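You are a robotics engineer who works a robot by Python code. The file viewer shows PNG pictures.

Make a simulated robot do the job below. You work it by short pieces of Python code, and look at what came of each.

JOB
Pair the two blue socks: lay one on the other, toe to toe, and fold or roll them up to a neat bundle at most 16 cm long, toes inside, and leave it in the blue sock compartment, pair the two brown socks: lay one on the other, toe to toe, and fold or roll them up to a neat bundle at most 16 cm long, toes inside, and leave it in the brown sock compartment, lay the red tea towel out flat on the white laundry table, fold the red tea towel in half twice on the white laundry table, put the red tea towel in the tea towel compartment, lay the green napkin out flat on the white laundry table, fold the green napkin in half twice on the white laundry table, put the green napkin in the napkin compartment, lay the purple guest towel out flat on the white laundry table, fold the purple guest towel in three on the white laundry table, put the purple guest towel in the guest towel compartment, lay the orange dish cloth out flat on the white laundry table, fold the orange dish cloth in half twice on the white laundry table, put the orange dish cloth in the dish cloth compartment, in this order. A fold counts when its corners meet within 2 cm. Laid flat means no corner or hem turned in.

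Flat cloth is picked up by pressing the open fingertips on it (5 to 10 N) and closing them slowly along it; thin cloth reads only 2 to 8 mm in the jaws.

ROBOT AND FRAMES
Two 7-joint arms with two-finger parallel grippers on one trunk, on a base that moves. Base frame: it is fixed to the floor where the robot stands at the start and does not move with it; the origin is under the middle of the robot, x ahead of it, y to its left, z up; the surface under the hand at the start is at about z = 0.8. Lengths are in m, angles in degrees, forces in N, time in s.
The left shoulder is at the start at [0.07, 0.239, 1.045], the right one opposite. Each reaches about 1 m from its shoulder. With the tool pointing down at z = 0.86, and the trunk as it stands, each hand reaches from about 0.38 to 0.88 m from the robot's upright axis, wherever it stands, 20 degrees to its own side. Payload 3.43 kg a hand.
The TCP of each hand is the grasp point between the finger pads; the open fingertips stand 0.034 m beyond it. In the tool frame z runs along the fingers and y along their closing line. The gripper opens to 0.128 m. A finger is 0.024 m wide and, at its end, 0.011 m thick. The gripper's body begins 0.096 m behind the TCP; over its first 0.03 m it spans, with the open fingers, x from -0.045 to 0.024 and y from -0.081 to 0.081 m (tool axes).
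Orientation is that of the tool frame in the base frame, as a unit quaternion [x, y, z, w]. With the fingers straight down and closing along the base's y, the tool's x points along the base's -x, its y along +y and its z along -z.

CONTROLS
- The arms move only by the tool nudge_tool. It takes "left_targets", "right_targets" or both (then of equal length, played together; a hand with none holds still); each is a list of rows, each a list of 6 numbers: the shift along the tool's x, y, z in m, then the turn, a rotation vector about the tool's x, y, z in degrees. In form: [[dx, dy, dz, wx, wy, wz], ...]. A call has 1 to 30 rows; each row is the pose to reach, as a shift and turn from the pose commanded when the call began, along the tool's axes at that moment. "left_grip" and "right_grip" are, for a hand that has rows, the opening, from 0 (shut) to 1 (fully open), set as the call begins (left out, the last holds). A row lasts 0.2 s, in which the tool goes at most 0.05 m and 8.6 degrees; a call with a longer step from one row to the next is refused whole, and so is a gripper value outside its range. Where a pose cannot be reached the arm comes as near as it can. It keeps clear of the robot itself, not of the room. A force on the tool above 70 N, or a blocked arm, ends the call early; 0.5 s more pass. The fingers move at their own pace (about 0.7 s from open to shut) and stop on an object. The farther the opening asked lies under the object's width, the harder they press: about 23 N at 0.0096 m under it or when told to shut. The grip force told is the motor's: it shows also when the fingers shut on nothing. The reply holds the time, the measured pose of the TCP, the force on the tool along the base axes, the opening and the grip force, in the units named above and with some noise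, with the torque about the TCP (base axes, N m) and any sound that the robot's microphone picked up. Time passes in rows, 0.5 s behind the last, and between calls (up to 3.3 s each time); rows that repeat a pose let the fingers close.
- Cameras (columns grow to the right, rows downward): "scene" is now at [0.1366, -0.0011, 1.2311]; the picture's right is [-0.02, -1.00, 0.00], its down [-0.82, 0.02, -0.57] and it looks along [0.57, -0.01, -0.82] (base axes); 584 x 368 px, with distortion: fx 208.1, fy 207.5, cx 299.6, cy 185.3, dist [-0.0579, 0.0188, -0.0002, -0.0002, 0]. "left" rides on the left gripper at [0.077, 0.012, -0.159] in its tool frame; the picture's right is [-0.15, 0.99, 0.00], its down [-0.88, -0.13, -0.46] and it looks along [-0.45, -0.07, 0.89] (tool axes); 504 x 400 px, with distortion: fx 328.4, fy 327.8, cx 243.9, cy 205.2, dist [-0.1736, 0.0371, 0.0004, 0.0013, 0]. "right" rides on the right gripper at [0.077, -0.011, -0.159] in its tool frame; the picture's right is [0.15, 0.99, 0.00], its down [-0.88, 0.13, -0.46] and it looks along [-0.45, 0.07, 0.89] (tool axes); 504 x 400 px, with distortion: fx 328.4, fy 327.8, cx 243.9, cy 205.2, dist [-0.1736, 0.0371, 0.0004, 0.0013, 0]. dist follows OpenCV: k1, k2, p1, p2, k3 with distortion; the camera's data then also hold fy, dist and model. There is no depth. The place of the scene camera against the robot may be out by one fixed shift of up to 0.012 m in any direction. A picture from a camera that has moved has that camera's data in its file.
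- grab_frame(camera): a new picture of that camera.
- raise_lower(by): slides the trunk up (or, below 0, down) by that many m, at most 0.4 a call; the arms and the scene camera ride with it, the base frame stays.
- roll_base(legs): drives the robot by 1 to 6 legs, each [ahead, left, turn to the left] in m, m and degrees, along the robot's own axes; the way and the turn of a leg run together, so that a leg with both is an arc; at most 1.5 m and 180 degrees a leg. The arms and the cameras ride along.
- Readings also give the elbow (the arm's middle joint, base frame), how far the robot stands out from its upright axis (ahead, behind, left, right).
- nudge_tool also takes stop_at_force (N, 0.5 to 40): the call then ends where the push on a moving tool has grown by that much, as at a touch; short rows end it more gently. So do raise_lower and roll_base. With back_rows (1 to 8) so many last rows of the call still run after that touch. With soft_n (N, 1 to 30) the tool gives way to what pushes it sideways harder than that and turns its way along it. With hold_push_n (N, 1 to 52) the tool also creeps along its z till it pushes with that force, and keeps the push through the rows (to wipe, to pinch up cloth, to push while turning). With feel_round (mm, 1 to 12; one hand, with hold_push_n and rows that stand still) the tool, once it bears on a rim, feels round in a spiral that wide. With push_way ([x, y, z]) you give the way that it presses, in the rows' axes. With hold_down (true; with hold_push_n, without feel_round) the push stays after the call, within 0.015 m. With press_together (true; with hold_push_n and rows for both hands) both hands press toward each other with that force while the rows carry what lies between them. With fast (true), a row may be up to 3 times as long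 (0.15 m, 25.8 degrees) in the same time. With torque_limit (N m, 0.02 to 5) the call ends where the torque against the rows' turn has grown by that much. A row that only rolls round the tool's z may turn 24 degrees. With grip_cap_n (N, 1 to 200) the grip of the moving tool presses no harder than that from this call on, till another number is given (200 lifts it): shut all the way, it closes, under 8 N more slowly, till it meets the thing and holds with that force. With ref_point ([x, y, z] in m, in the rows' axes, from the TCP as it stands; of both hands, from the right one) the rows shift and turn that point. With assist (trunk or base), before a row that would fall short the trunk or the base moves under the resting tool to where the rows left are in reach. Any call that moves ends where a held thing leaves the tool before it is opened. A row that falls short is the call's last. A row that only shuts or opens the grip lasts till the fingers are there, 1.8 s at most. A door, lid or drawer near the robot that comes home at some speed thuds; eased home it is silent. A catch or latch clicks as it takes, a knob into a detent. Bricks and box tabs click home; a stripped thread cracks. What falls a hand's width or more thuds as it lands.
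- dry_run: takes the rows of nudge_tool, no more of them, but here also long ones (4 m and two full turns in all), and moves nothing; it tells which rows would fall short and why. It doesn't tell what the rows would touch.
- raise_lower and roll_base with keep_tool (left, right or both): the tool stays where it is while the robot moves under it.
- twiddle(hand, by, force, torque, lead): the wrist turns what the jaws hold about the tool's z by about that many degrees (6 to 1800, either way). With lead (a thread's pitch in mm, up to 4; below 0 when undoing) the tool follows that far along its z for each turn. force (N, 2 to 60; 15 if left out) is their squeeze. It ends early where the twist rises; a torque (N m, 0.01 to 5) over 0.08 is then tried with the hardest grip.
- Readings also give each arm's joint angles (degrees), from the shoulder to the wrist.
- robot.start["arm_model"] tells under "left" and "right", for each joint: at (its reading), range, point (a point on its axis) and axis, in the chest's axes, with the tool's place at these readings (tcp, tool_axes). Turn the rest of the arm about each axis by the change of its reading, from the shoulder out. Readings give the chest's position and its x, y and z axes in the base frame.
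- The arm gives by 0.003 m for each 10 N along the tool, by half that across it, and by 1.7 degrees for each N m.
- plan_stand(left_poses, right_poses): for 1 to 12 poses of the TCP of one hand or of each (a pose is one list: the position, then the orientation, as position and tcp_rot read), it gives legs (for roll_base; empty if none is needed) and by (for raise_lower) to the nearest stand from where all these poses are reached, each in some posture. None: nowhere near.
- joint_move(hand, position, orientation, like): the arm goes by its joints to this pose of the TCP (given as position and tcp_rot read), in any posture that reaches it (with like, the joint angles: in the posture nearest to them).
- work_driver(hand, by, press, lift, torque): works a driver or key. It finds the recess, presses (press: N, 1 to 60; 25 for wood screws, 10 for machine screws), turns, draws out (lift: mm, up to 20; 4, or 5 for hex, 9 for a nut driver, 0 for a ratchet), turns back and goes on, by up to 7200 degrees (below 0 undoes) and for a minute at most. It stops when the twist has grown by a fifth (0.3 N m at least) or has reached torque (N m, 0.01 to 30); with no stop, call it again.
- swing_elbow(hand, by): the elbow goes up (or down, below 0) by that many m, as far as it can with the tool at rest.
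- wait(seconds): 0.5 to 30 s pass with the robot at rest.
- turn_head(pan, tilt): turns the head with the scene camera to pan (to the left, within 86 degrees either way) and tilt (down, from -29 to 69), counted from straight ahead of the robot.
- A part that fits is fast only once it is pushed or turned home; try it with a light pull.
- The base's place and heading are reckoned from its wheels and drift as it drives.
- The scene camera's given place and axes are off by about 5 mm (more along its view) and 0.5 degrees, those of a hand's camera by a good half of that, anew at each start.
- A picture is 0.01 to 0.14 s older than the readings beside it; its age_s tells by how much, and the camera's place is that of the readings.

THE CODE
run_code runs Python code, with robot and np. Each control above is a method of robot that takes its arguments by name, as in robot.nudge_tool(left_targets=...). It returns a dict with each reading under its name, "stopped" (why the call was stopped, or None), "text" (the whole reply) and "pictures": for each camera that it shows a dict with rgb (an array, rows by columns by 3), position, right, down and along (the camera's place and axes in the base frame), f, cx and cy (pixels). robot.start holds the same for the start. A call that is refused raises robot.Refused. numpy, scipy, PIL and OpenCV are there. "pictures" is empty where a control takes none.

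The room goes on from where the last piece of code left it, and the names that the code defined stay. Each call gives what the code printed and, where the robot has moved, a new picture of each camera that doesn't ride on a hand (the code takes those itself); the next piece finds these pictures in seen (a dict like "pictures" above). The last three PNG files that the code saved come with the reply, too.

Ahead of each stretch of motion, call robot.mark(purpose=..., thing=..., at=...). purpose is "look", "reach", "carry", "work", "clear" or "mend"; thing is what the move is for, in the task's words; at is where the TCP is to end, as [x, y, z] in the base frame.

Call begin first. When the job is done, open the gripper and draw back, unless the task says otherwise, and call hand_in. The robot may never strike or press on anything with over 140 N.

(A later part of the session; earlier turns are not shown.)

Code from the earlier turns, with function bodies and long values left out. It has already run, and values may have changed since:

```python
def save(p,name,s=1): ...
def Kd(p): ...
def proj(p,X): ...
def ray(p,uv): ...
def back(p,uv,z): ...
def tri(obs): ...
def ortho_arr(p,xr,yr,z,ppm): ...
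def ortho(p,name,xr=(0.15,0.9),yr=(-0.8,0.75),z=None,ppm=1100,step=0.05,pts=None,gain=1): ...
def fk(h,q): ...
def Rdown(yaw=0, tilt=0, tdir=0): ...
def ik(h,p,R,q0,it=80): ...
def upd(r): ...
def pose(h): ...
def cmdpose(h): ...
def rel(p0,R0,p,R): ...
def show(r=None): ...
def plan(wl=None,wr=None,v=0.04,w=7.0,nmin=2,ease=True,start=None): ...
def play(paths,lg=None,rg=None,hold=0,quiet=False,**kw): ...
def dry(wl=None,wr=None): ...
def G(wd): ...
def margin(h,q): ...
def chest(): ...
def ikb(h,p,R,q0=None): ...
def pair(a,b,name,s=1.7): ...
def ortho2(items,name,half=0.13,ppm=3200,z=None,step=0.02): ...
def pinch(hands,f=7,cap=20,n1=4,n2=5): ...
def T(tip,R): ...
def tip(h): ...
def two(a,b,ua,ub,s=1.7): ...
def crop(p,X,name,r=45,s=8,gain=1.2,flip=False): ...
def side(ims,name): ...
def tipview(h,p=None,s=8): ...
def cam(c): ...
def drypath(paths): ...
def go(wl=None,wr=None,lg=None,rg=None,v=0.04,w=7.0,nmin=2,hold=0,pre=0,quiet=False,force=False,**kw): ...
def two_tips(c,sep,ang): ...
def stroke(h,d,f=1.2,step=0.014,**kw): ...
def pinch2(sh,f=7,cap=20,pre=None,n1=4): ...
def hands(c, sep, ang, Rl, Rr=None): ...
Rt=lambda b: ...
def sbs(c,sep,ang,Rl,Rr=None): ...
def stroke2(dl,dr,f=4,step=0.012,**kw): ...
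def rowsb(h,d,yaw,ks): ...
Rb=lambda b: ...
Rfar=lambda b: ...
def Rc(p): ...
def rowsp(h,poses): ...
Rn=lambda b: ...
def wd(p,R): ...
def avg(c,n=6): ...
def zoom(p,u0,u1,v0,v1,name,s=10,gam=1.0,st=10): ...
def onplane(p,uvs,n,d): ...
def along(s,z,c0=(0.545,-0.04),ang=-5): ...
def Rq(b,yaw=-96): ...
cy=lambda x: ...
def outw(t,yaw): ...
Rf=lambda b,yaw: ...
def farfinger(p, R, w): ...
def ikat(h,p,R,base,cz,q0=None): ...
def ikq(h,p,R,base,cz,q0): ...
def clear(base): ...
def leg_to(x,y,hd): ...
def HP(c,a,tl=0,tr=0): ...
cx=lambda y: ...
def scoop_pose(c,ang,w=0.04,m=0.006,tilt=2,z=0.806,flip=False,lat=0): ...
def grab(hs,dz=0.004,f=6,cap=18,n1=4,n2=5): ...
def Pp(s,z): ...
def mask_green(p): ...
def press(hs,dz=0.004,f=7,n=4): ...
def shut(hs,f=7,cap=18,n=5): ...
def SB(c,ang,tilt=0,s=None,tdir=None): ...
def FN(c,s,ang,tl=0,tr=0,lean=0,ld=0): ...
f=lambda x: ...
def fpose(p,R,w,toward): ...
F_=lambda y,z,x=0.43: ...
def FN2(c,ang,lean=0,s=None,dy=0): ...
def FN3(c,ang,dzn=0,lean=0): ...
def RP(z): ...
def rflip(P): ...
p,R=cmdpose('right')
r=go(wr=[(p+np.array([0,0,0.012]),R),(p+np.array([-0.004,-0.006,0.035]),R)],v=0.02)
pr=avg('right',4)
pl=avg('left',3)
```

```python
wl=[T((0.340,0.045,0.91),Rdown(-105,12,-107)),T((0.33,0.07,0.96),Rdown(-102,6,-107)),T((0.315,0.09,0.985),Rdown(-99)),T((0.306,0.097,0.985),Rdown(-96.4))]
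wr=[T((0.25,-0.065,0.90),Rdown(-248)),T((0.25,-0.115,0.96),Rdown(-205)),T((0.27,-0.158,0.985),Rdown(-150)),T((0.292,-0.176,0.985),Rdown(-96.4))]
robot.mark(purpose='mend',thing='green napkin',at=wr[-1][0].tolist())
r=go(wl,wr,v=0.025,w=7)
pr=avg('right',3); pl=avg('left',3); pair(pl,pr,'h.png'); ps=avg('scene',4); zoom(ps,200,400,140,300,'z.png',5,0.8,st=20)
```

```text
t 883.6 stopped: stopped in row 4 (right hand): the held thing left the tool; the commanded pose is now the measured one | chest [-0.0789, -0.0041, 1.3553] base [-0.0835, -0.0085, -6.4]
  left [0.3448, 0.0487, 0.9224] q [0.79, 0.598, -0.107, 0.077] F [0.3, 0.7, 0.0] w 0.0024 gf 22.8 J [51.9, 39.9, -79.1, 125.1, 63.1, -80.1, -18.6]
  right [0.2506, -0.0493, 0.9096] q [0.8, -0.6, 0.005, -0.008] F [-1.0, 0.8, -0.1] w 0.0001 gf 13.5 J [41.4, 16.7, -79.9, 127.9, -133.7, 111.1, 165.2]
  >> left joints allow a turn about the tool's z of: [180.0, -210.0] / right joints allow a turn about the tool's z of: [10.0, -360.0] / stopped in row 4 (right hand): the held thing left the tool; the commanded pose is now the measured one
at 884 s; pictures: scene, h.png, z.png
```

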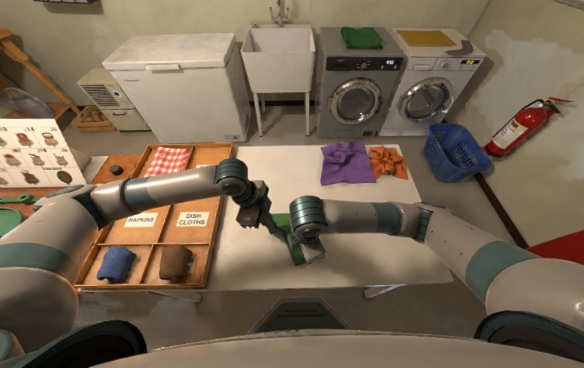

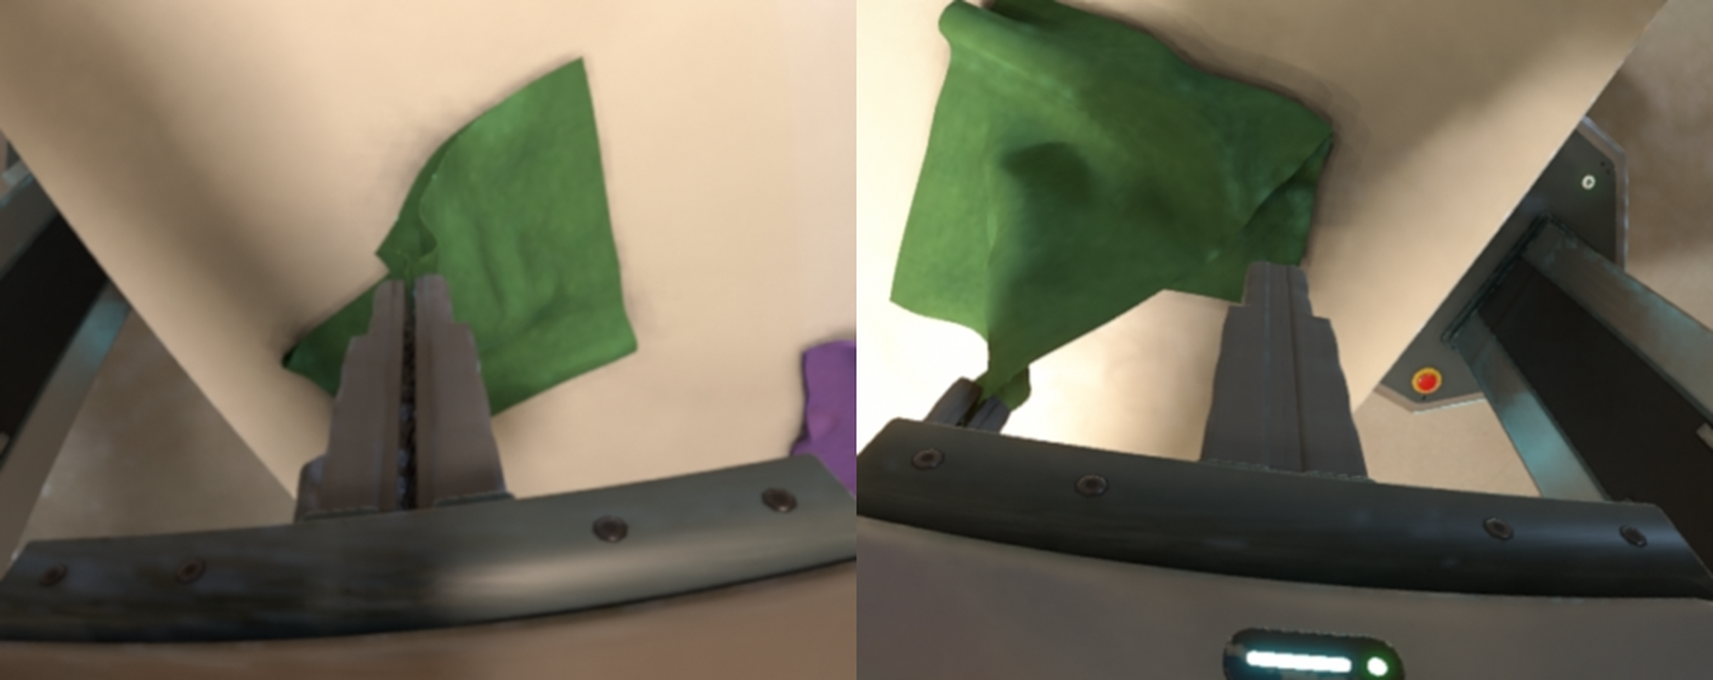

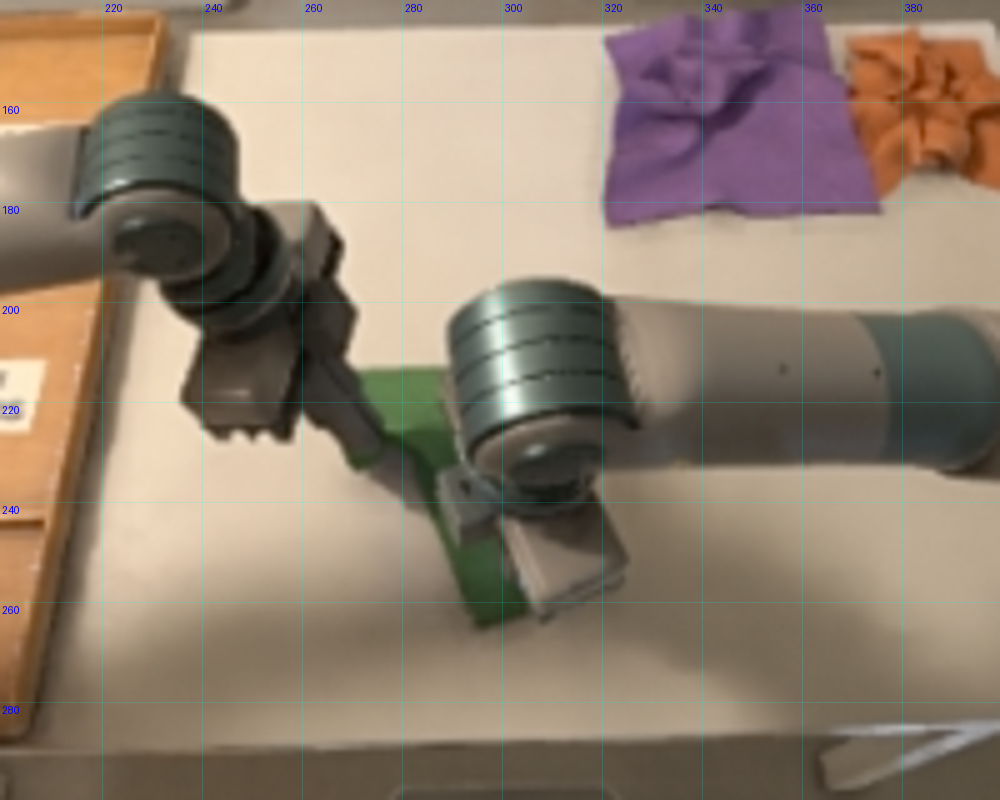

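```python
pr=avg('right',6); zoom(pr,140,320,50,210,'z.png',6,0.6)
s_=504/856
print(back(pr,[((1295-857)*s_,312*s_),((1303-857)*s_,262*s_),((1318-857)*s_,200*s_),((1335-857)*s_,135*s_),((1165-857)*s_,290*s_),((1245-857)*s_,303*s_)],0.802))
print(tip('left'),tip('right'))
```

```text
[[ 0.2253 -0.0199  0.802 ]
 [ 0.2336 -0.0463  0.802 ]
 [ 0.2408 -0.0776  0.802 ]
 [ 0.2473 -0.1083  0.802 ]
 [ 0.2916 -0.0026  0.802 ]
 [ 0.251  -0.0135  0.802 ]]
[0.3422 0.0402 0.8896] [ 0.2512 -0.0491  0.8756]
at 884 s; pictures: z.png
```

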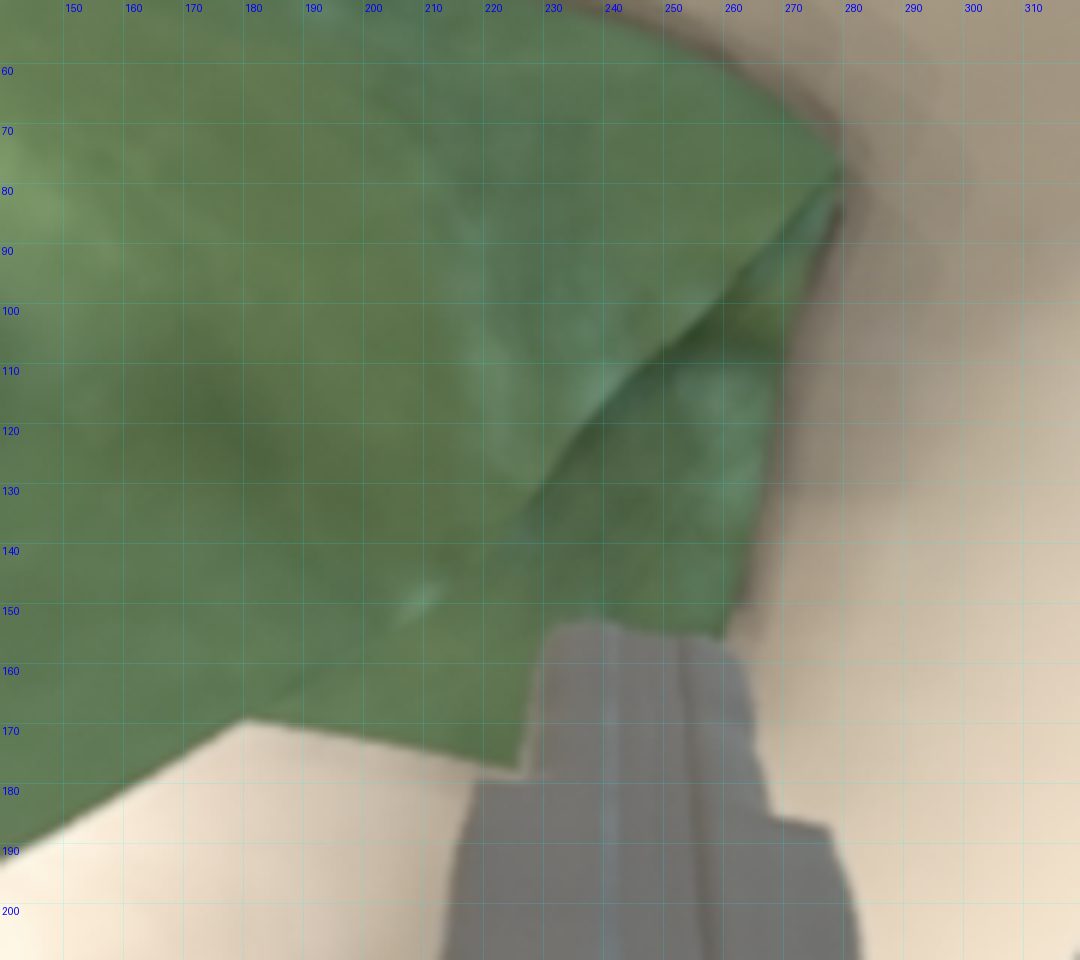

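```python
P=rflip(scoop_pose((0.230,-0.037),14,w=0.055,m=0.006,tilt=2,z=0.806))
P1=rflip(scoop_pose((0.226,-0.038),14,w=0.055,m=0.006,tilt=2,z=0.845))
robot.mark(purpose='mend',thing='green napkin',at=P[0].tolist())
r=go(wr=[P1,P],rg=G(0.055),v=0.018)
pr=avg('right',3); save(pr,'r.png',2)
```

```text
t 885.2 stopped: None | chest [-0.0789, -0.0046, 1.3552] base [-0.0835, -0.0085, -6.4]
  left [0.345, 0.0484, 0.9222] q [0.791, 0.597, -0.107, 0.076] F [-0.2, -0.4, 0.1] w 0.0024 gf 22.6 J [51.8, 40.0, -79.1, 125.1, 63.1, -80.0, -18.7]
  right [0.2492, -0.034, 0.8368] q [0.788, -0.615, 0.014, -0.013] F [0.4, 0.1, 0.4] w 0.0546 gf 0.1 J [36.8, 16.1, -84.2, 119.5, -142.9, 103.4, 163.1]
  >> right joints allow a turn about the tool's z of: [30.0, -360.0]
at 885 s; pictures: scene, r.png
```

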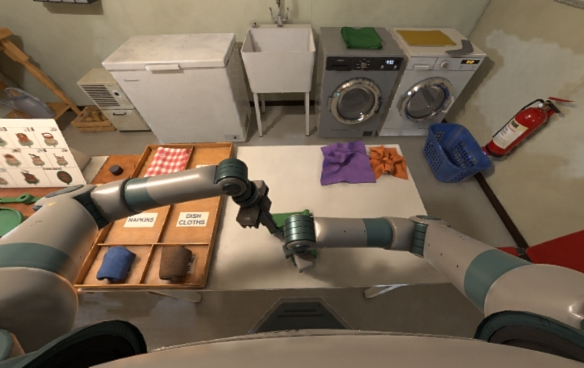

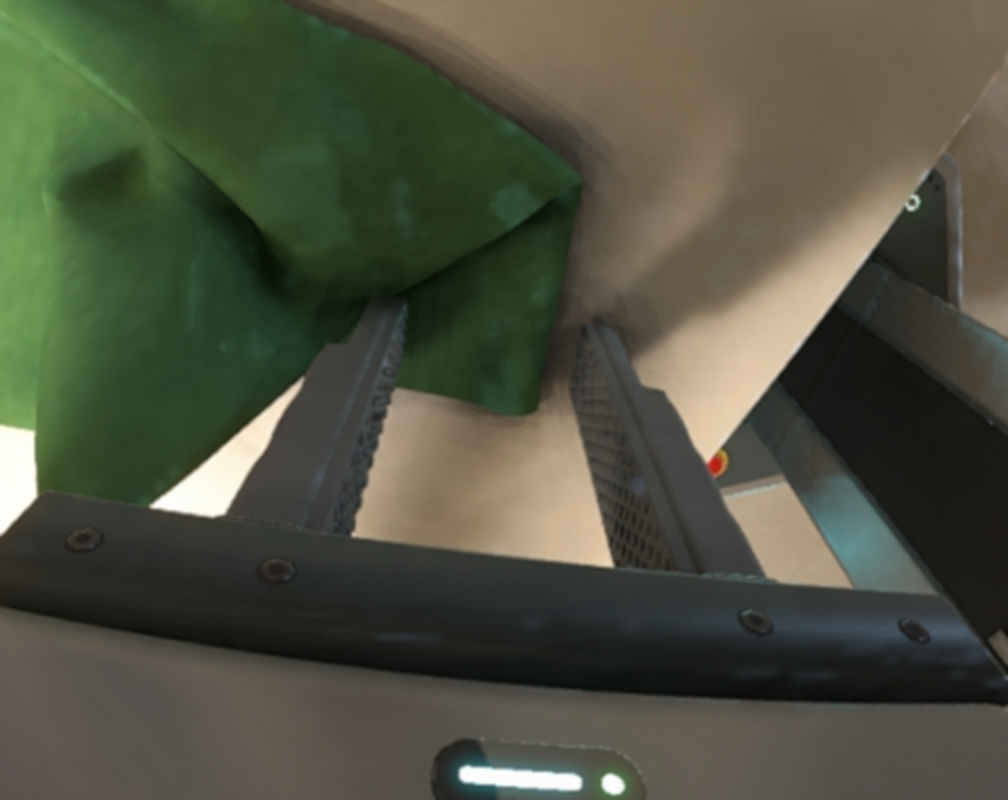

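```python
Pa=rflip(scoop_pose((0.208,-0.0415),14,w=0.055,m=0.006,tilt=2,z=0.818))
Pb=rflip(scoop_pose((0.212,-0.040),14,w=0.055,m=0.006,tilt=2,z=0.810))
Pc=rflip(scoop_pose((0.231,-0.0345),14,w=0.055,m=0.006,tilt=2,z=0.808))
La=T((0.35,0.034,0.892),Rdown(-107,17,-110)); Lb=T((0.36,0.025,0.896),Rdown(-108,19,-112)); Lc=T((0.364,0.021,0.897),Rdown(-109,20,-114))
r=go([La,Lb,Lc],[Pa,Pb,Pc],v=0.012)
pr=avg('right',3); save(pr,'r.png',2)
```

```text
t 887.1 stopped: None | chest [-0.0786, -0.0036, 1.3557] base [-0.0835, -0.0085, -6.4]
  left [0.3701, 0.0329, 0.9293] q [0.802, 0.572, -0.151, 0.089] F [0.0, 0.7, -1.2] w 0.0024 gf 22.5 J [53.0, 39.0, -77.1, 119.1, 70.2, -76.3, -27.6]
  right [0.251, -0.0288, 0.8419] q [0.787, -0.617, 0.008, -0.015] F [0.7, 0.3, -0.7] w 0.0546 gf 0.1 J [37.1, 15.7, -83.8, 119.4, -142.1, 103.3, 163.2]
  >> left joints allow a turn about the tool's z of: [150.0, -220.0] / right joints allow a turn about the tool's z of: [30.0, -360.0]
at 887 s; pictures: scene, r.png
```

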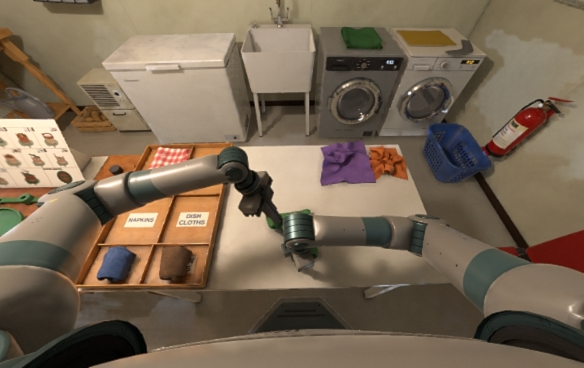

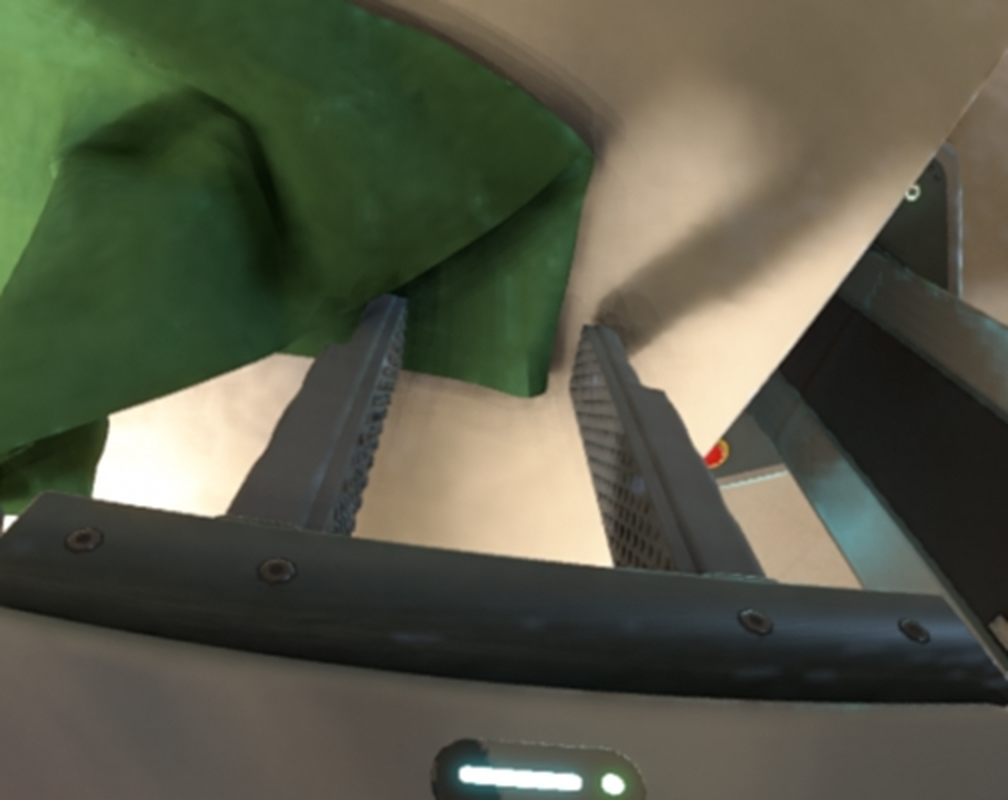

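```python
r=press(['right'],dz=0.006,f=6.5,n=4)
r=shut(['right'],f=6.5,cap=22,n=6)
pr=avg('right',4); save(pr,'r.png',2)
```

```text
right [ 0.2519 -0.0287  0.8354] F [-0.3 -2.2  8.9] mean [ 0.47 -1.6   6.  ] tq [-0.17  0.21  0.05] centre of pressure -0.0224 -0.0107 zaxis [ 0.0274  0.009  -0.9996]
t 890.4 stopped: None | chest [-0.0789, -0.0042, 1.3539] base [-0.0835, -0.0085, -6.4]
  left [0.3699, 0.0328, 0.9295] q [0.801, 0.573, -0.15, 0.089] F [0.1, -0.2, -0.3] w 0.0024 gf 23.2 J [53.0, 39.0, -77.1, 119.0, 70.3, -76.3, -27.6]
  right [0.2522, -0.0285, 0.8361] q [0.787, -0.616, 0.009, -0.017] F [-0.3, 0.0, 4.7] w 0.0027 gf 22.9 J [36.7, 15.7, -84.1, 118.4, -142.9, 102.3, 162.6]
  >> right joints allow a turn about the tool's z of: [30.0, -360.0]
at 890 s; pictures: scene, r.png
```

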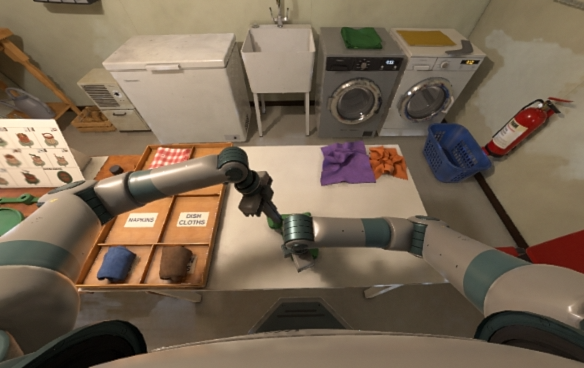

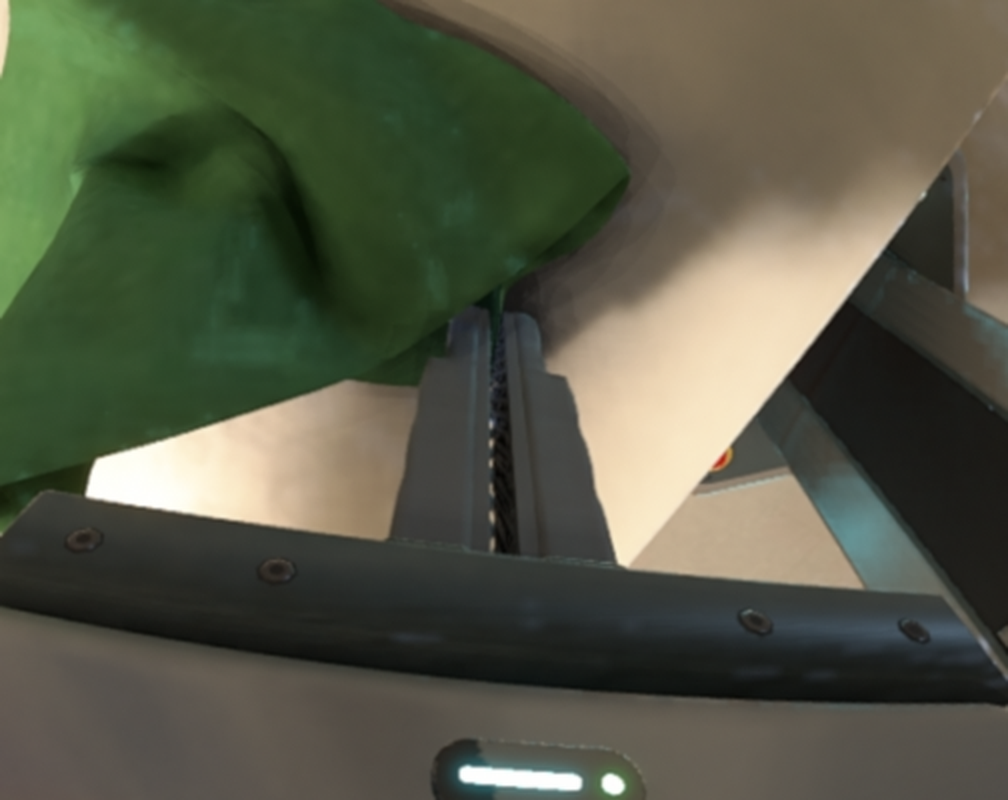

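```python
wl=[T((0.358,0.03,0.925),Rdown(-106,15,-110)),T((0.34,0.062,0.965),Rdown(-102,7,-107)),T((0.317,0.088,0.985),Rdown(-99)),T((0.306,0.099,0.985),Rdown(-96.4))]
wr=[T((0.25,-0.055,0.89),Rdown(-248)),T((0.25,-0.112,0.96),Rdown(-205)),T((0.263,-0.158,0.985),Rdown(-150)),T((0.275,-0.179,0.985),Rdown(-96.4))]
robot.mark(purpose='mend',thing='green napkin',at=wr[-1][0].tolist())
r=go(wl,wr,v=0.025,w=7)
pr=avg('right',3); pl=avg('left',3); pair(pl,pr,'h.png'); ps=avg('scene',4); zoom(ps,200,400,140,300,'z.png',5,0.8,st=20)
```

```text
t 896.1 stopped: None | chest [-0.0788, -0.0064, 1.3558] base [-0.0835, -0.0085, -6.4]
  left [0.3048, 0.0976, 1.0187] q [0.748, 0.664, 0.0, -0.001] F [-0.6, -0.7, 0.6] w 0.0024 gf 23.2 J [65.4, 38.5, -82.9, 140.7, 71.0, -99.3, 9.2]
  right [0.2743, -0.1812, 1.0189] q [0.747, 0.664, 0.001, 0.001] F [-0.6, -0.1, -0.2] w 0.003 gf 22.5 J [79.7, 35.9, -99.6, 140.1, -107.6, 86.6, 15.7]
  >> left joints allow a turn about the tool's z of: [190.0, -170.0] / right joints allow a turn about the tool's z of: [160.0, -200.0]
at 897 s; pictures: scene, h.png, z.png
```

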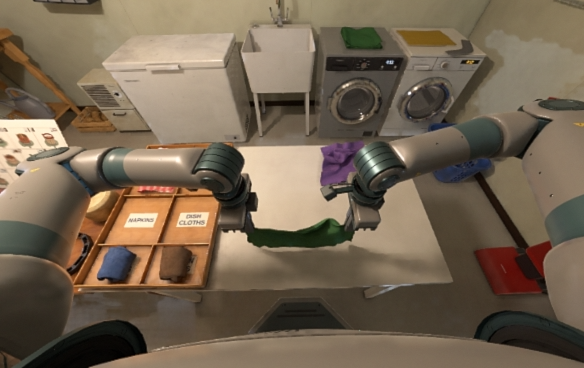

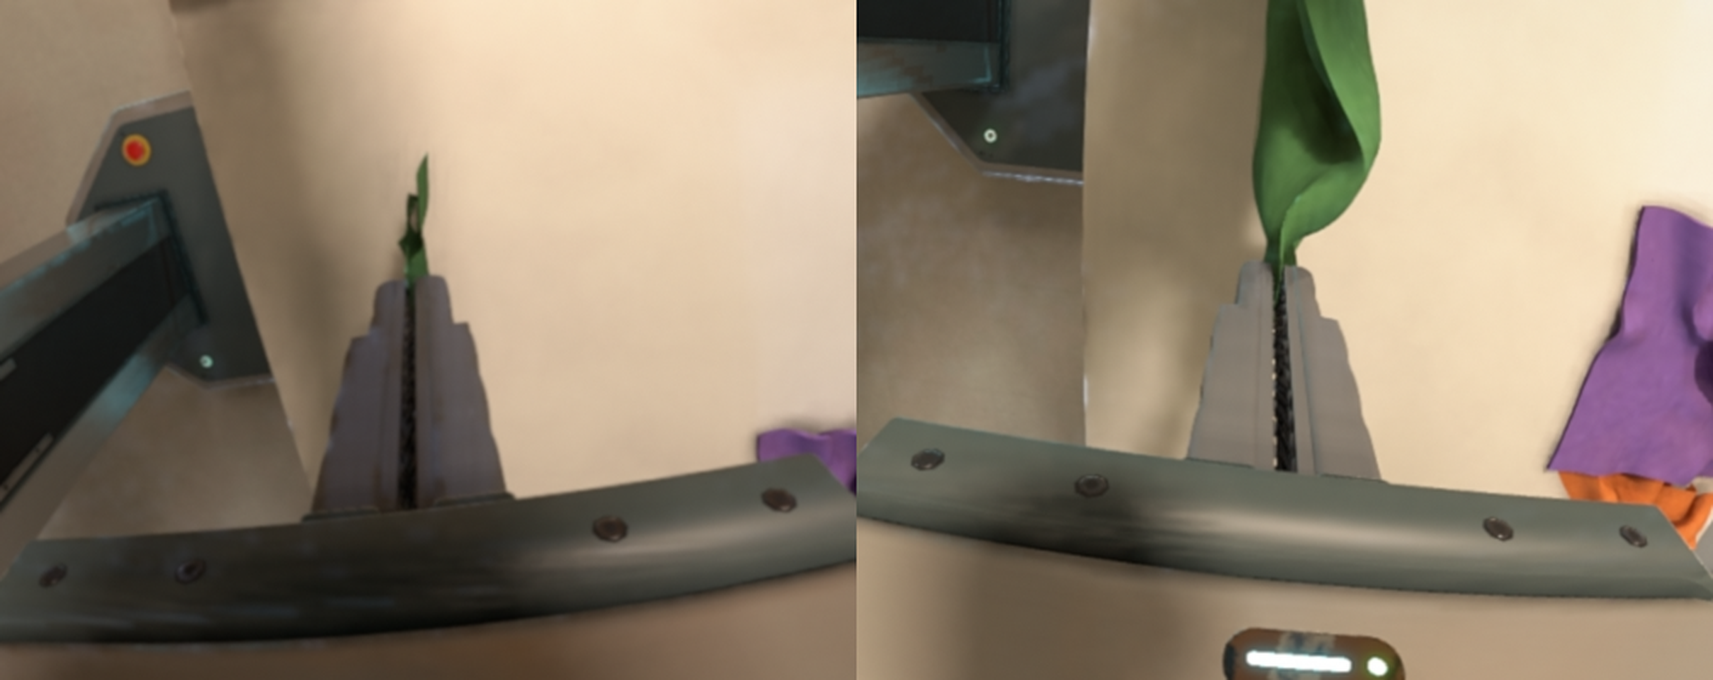

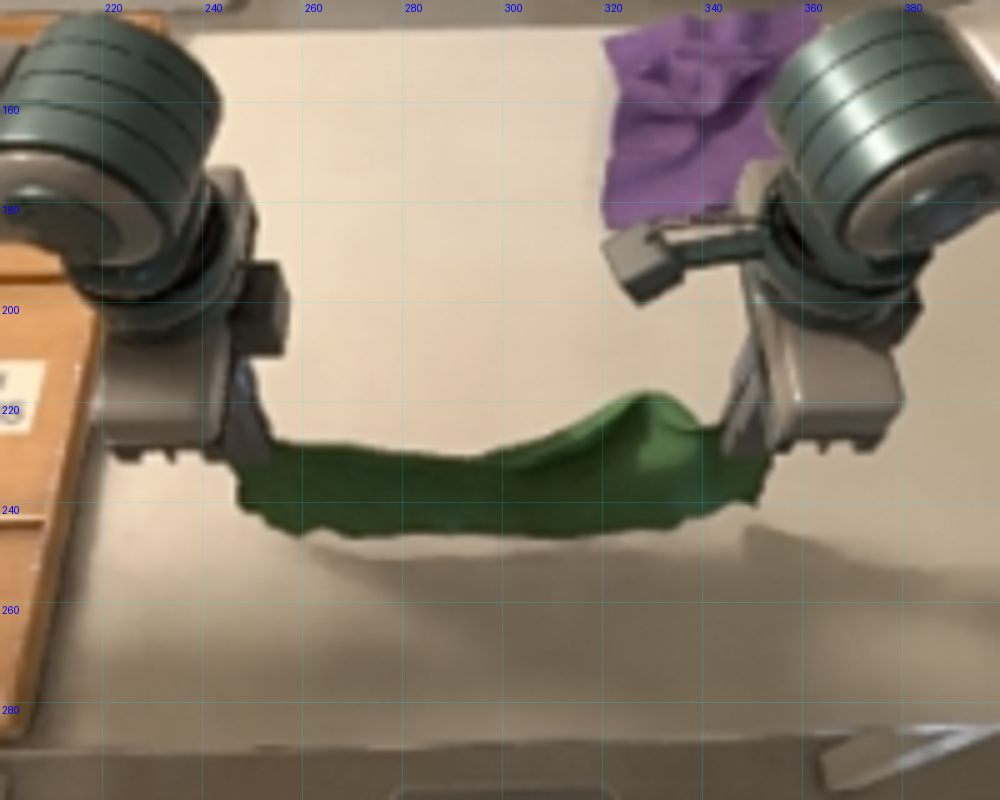

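```python
SEP=0.294
a,b=SB((0.49,-0.066,0.975),-6.4,0,SEP)
a1,b1=SB((0.38,-0.053,0.985),-6.4,0,0.290)
robot.mark(purpose='work',thing='green napkin',at=b[0].tolist())
r=go([a1,a],[b1,b],v=0.03)
pr=avg('right',3); pl=avg('left',3); pair(pl,pr,'h.png'); ps=avg('scene',8); zoom(ps,230,370,130,230,'z.png',8,0.7,st=10)
```

```text
t 899.0 stopped: None | chest [-0.0777, -0.0069, 1.3574] base [-0.0835, -0.0085, -6.4]
  left [0.5078, 0.0823, 1.0089] q [0.745, 0.668, 0.001, 0.002] F [-1.1, -0.1, -0.3] w 0.0024 gf 23.5 J [70.5, 34.5, -79.7, 105.6, 73.8, -93.1, -20.6]
  right [0.4739, -0.21, 1.0087] q [0.745, 0.667, 0.001, 0.0] F [0.4, 0.2, 0.2] w 0.003 gf 22.7 J [82.7, 33.5, -96.9, 105.2, -99.1, 81.0, -17.4]
  >> left joints allow a turn about the tool's z of: [150.0, -200.0] / right joints allow a turn about the tool's z of: [190.0, -150.0]
at 900 s; pictures: scene, h.png, z.png
```

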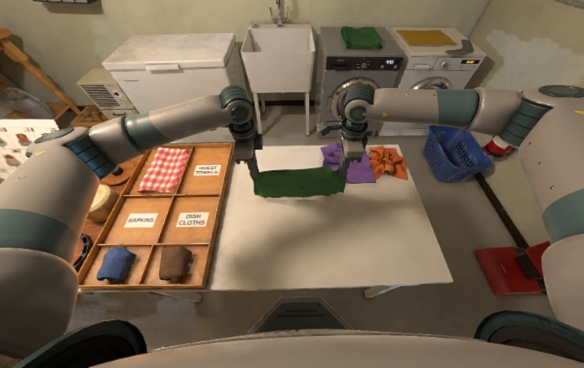

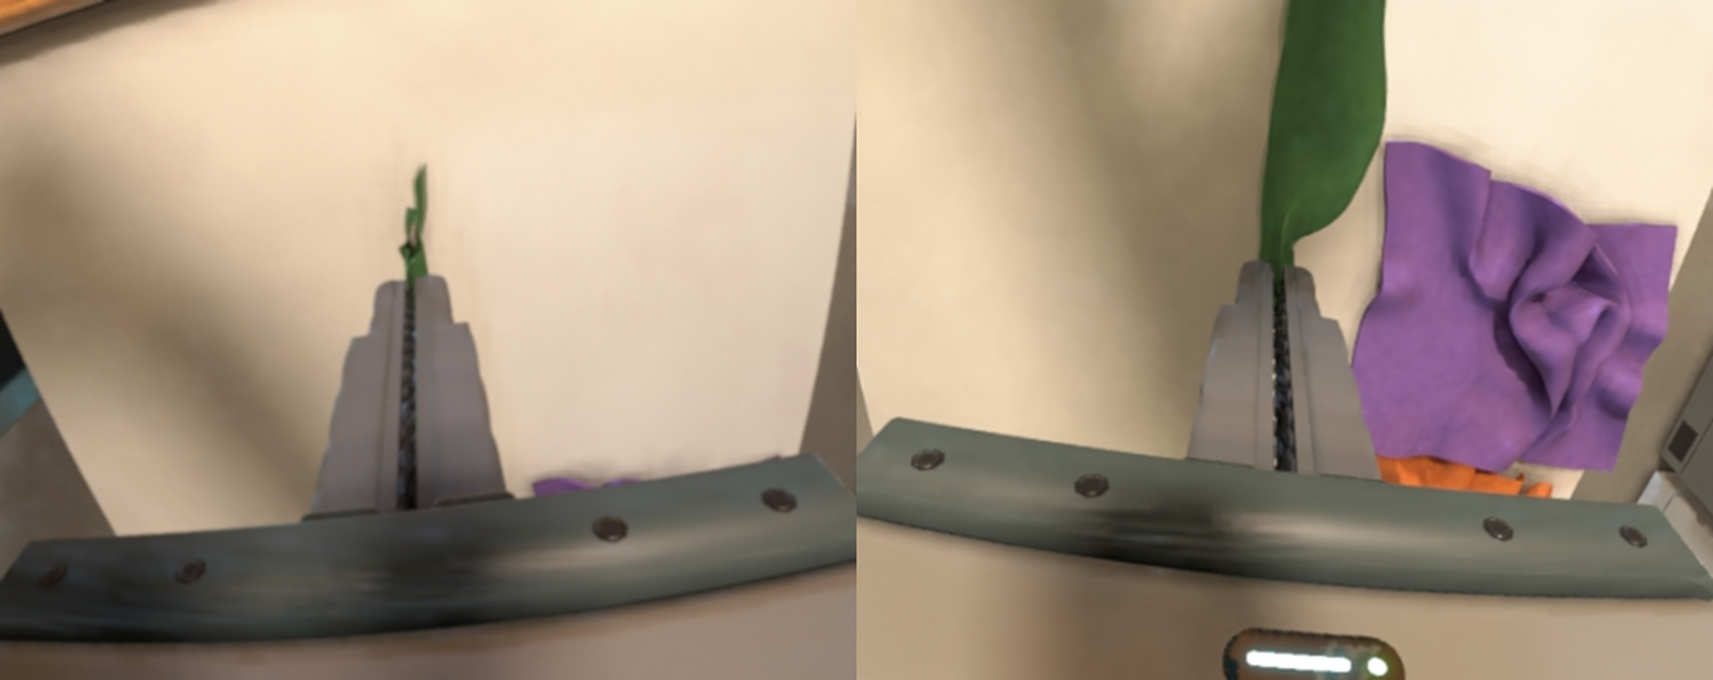

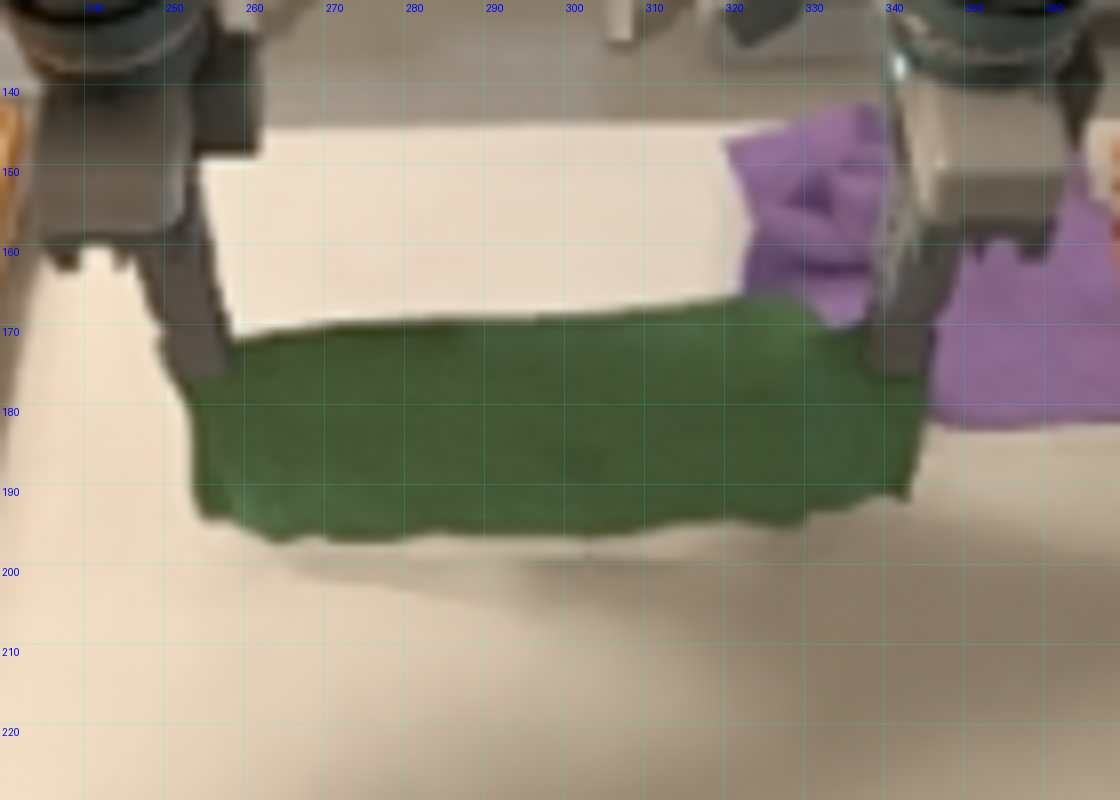

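```python
pts=[(0.465,0.945,4,0.296),(0.42,0.905,10,0.298),(0.37,0.862,17,0.298),(0.335,0.832,23,0.298),(0.318,0.816,26,0.298)]
W=[SB((x,-0.066+(0.49-x)*0.112,z),-6.4,t,s) for x,z,t,s in pts]
robot.mark(purpose='work',thing='green napkin',at=W[-1][1][0].tolist())
r=go([w[0] for w in W],[w[1] for w in W],v=0.018)
pr=avg('right',3); pl=avg('left',3); pair(pl,pr,'h.png'); ps=avg('scene',8); zoom(ps,230,370,170,270,'z.png',8,0.7,st=10)
```

```text
t 903.7 stopped: None | chest [-0.0797, -0.0048, 1.3543] base [-0.0835, -0.0085, -6.4]
  left [0.3195, 0.1026, 0.8472] q [0.725, 0.65, 0.149, 0.169] F [-0.5, -0.1, -0.3] w 0.0024 gf 23.4 J [43.4, 39.5, -99.4, 133.4, 11.0, -91.9, 8.0]
  right [0.2862, -0.1929, 0.8457] q [0.727, 0.649, 0.148, 0.167] F [-0.6, -0.2, 1.1] w 0.003 gf 23.3 J [64.8, 31.1, -125.9, 133.0, -164.1, 87.0, 30.4]
  >> left joints allow a turn about the tool's z of: [220.0, -250.0] / right joints allow a turn about the tool's z of: [140.0, -220.0]
at 904 s; pictures: scene, h.png, z.png
```

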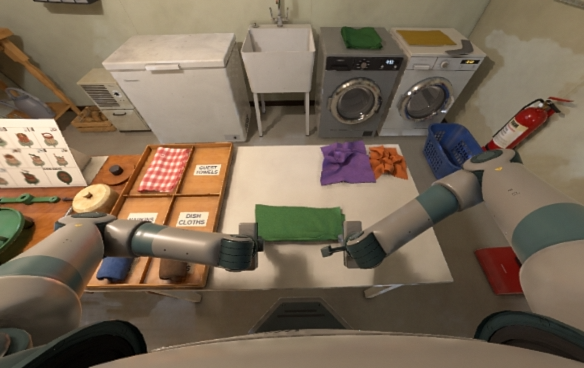

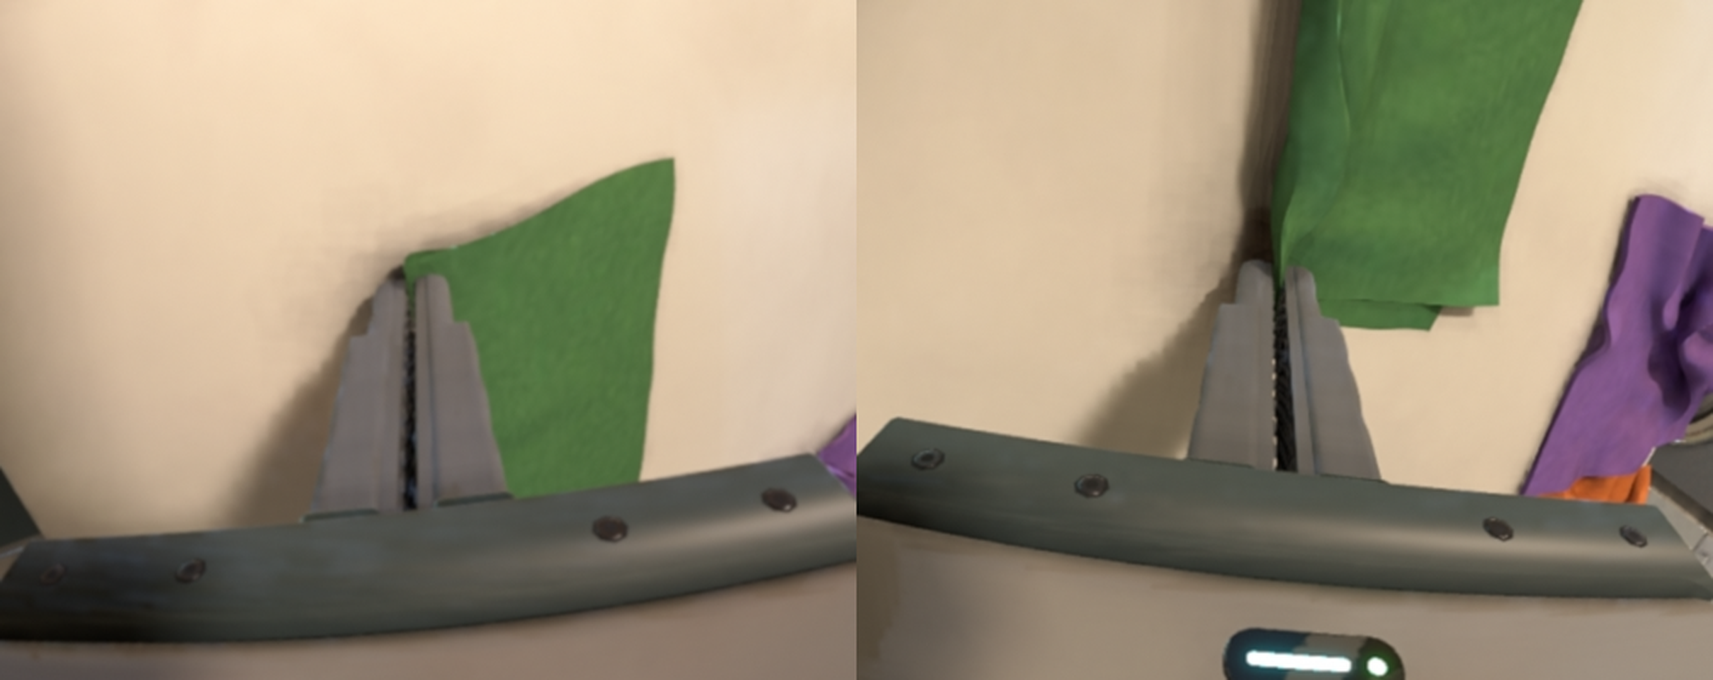

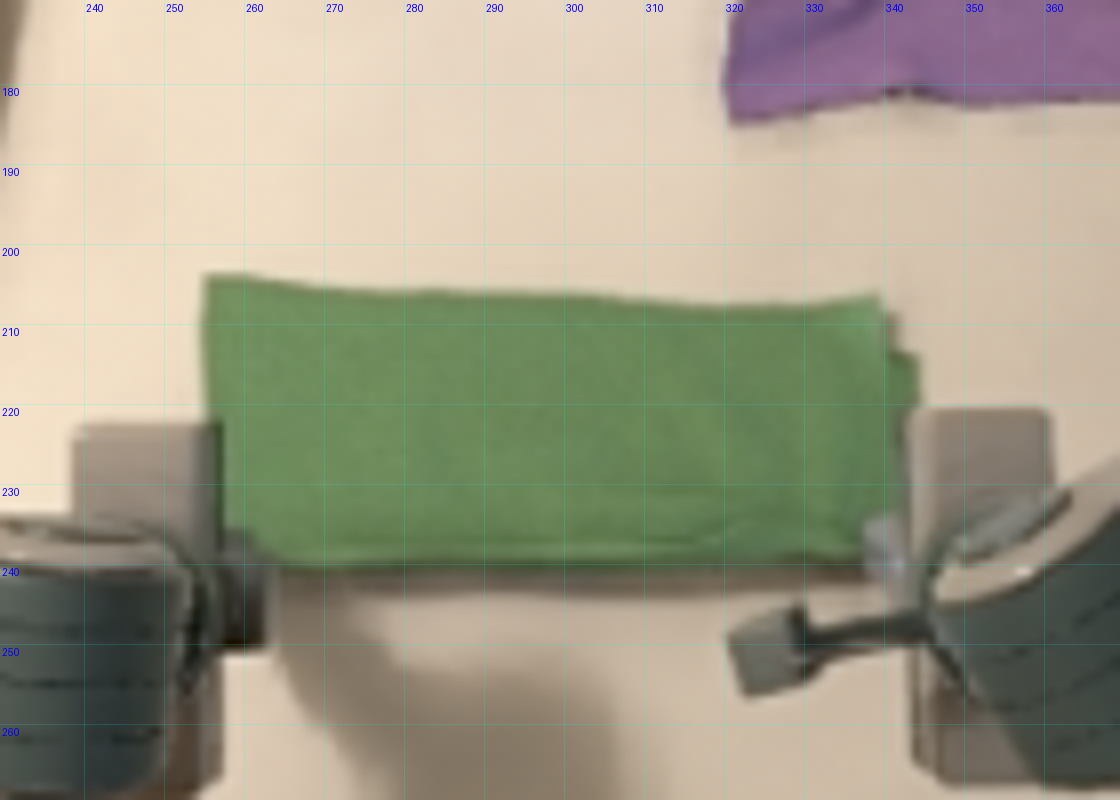

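```python
pr=avg('right',6); pl=avg('left',6)
zoom(pr,230,410,110,220,'z.png',6,0.7); zoom(pl,220,420,70,200,'z2.png',6,0.7)
s_=504/856
print(back(pr,[((1498-857)*s_,305*s_),((1430-857)*s_,330*s_)],0.802))
print(back(pl,[(674*s_,158*s_)],0.802))
print(back(ps,[(255,203.5),(339,206),(344,213.7)],0.802))
```

```text
[[ 0.4426 -0.23    0.802 ]
 [ 0.3962 -0.2367  0.802 ]]
[[0.4933 0.1112 0.802 ]]
[[ 0.4939  0.1113  0.802 ]
 [ 0.4375 -0.2259  0.802 ]
 [ 0.4008 -0.2376  0.802 ]]
at 904 s; pictures: z.png, z2.png
```

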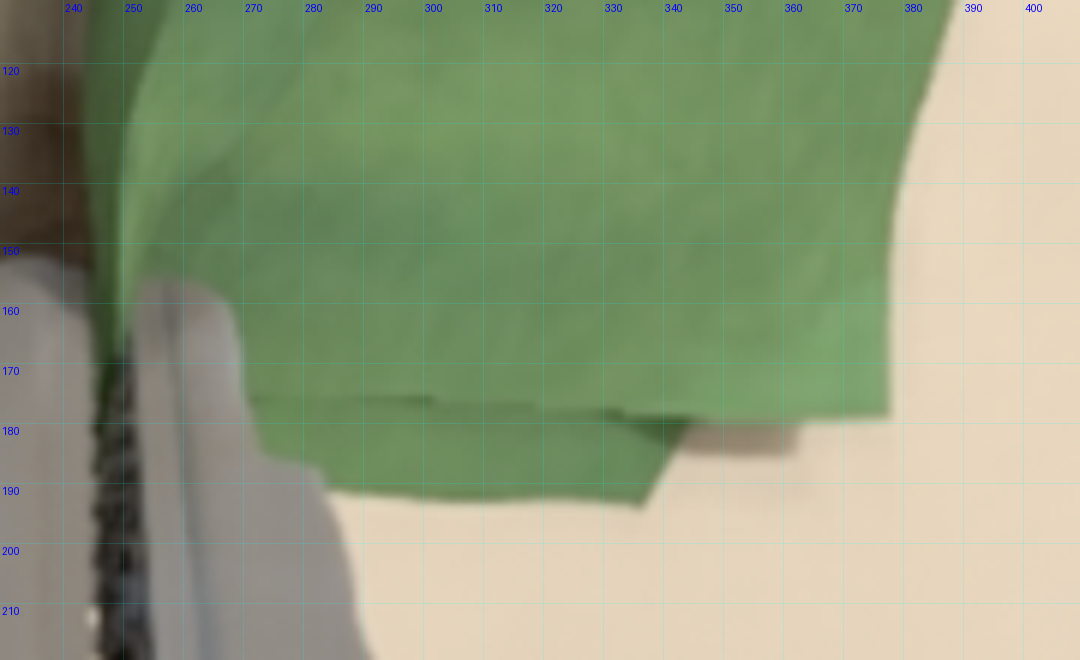

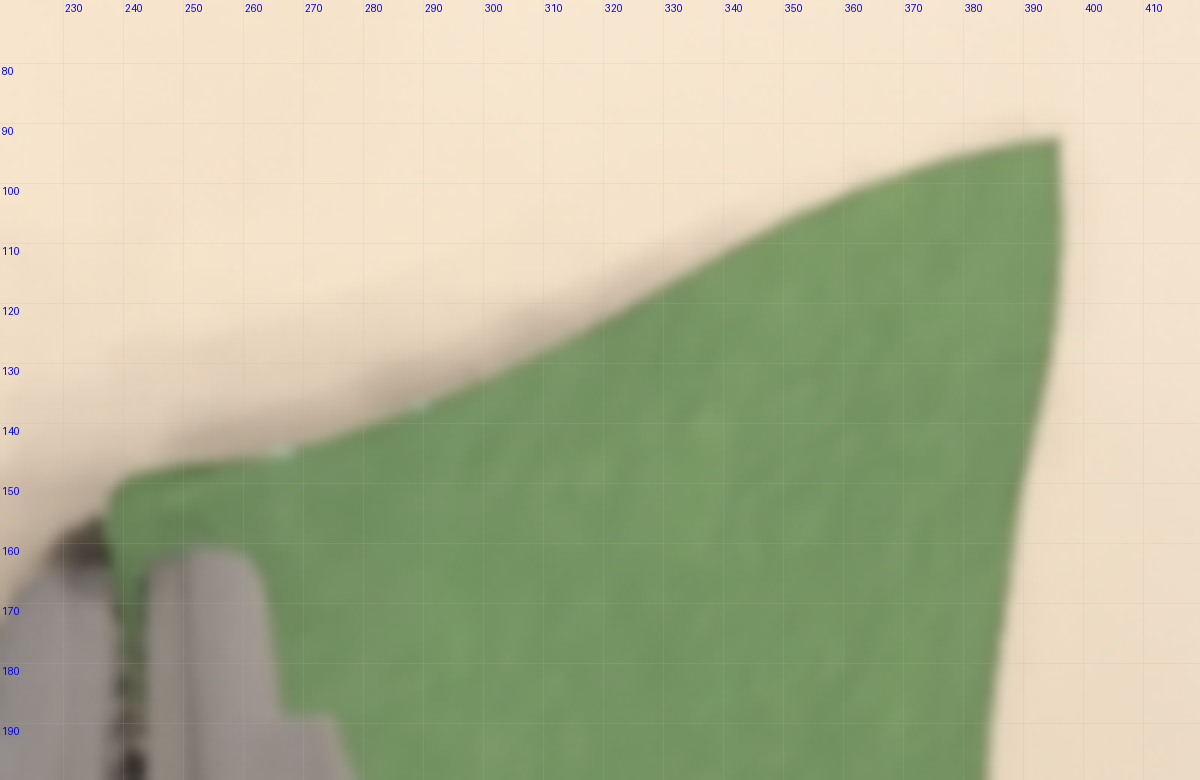

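```python
def SBx(x,z,t,s=0.298): return SB((x,-0.066+(0.49-x)*0.112,z),-6.4,t,s)
W=[SBx(0.317,0.821,24),SBx(0.312,0.825,22),SBx(0.29,0.831,18),SBx(0.265,0.845,12),SBx(0.262,0.875,4),SBx(0.30,0.90,0)]
robot.mark(purpose='clear',thing='green napkin',at=W[-1][1][0].tolist())
r=go([w[0] for w in W[:2]],[w[1] for w in W[:2]],lg=G(0.03),rg=G(0.03),v=0.004,nmin=3,quiet=True)
r=go([w[0] for w in W[2:]],[w[1] for w in W[2:]],v=0.02)
pr=avg('right',4); pl=avg('left',4); pair(pl,pr,'h.png'); ps=avg('scene',8); zoom(ps,230,370,170,270,'z.png',8,0.7,st=10)
```

```text
t 907.8 stopped: None | chest [-0.0792, -0.0053, 1.3524] base [-0.0835, -0.0085, -6.4]
  left [0.3163, 0.1026, 0.9364] q [0.746, 0.666, -0.002, 0.001] F [0.3, 0.3, -0.1] w 0.0299 gf 0.1 J [56.6, 40.0, -86.0, 133.8, 59.2, -94.4, 1.6]
  right [0.2813, -0.1922, 0.9347] q [0.746, 0.666, 0.002, 0.0] F [0.0, -0.7, -0.7] w 0.0299 gf 0.0 J [81.3, 34.9, -116.1, 133.7, -117.9, 73.4, 14.5]
  >> left joints allow a turn about the tool's z of: [200.0, -180.0] / right joints allow a turn about the tool's z of: [170.0, -200.0]
at 908 s; pictures: scene, h.png, z.png
```

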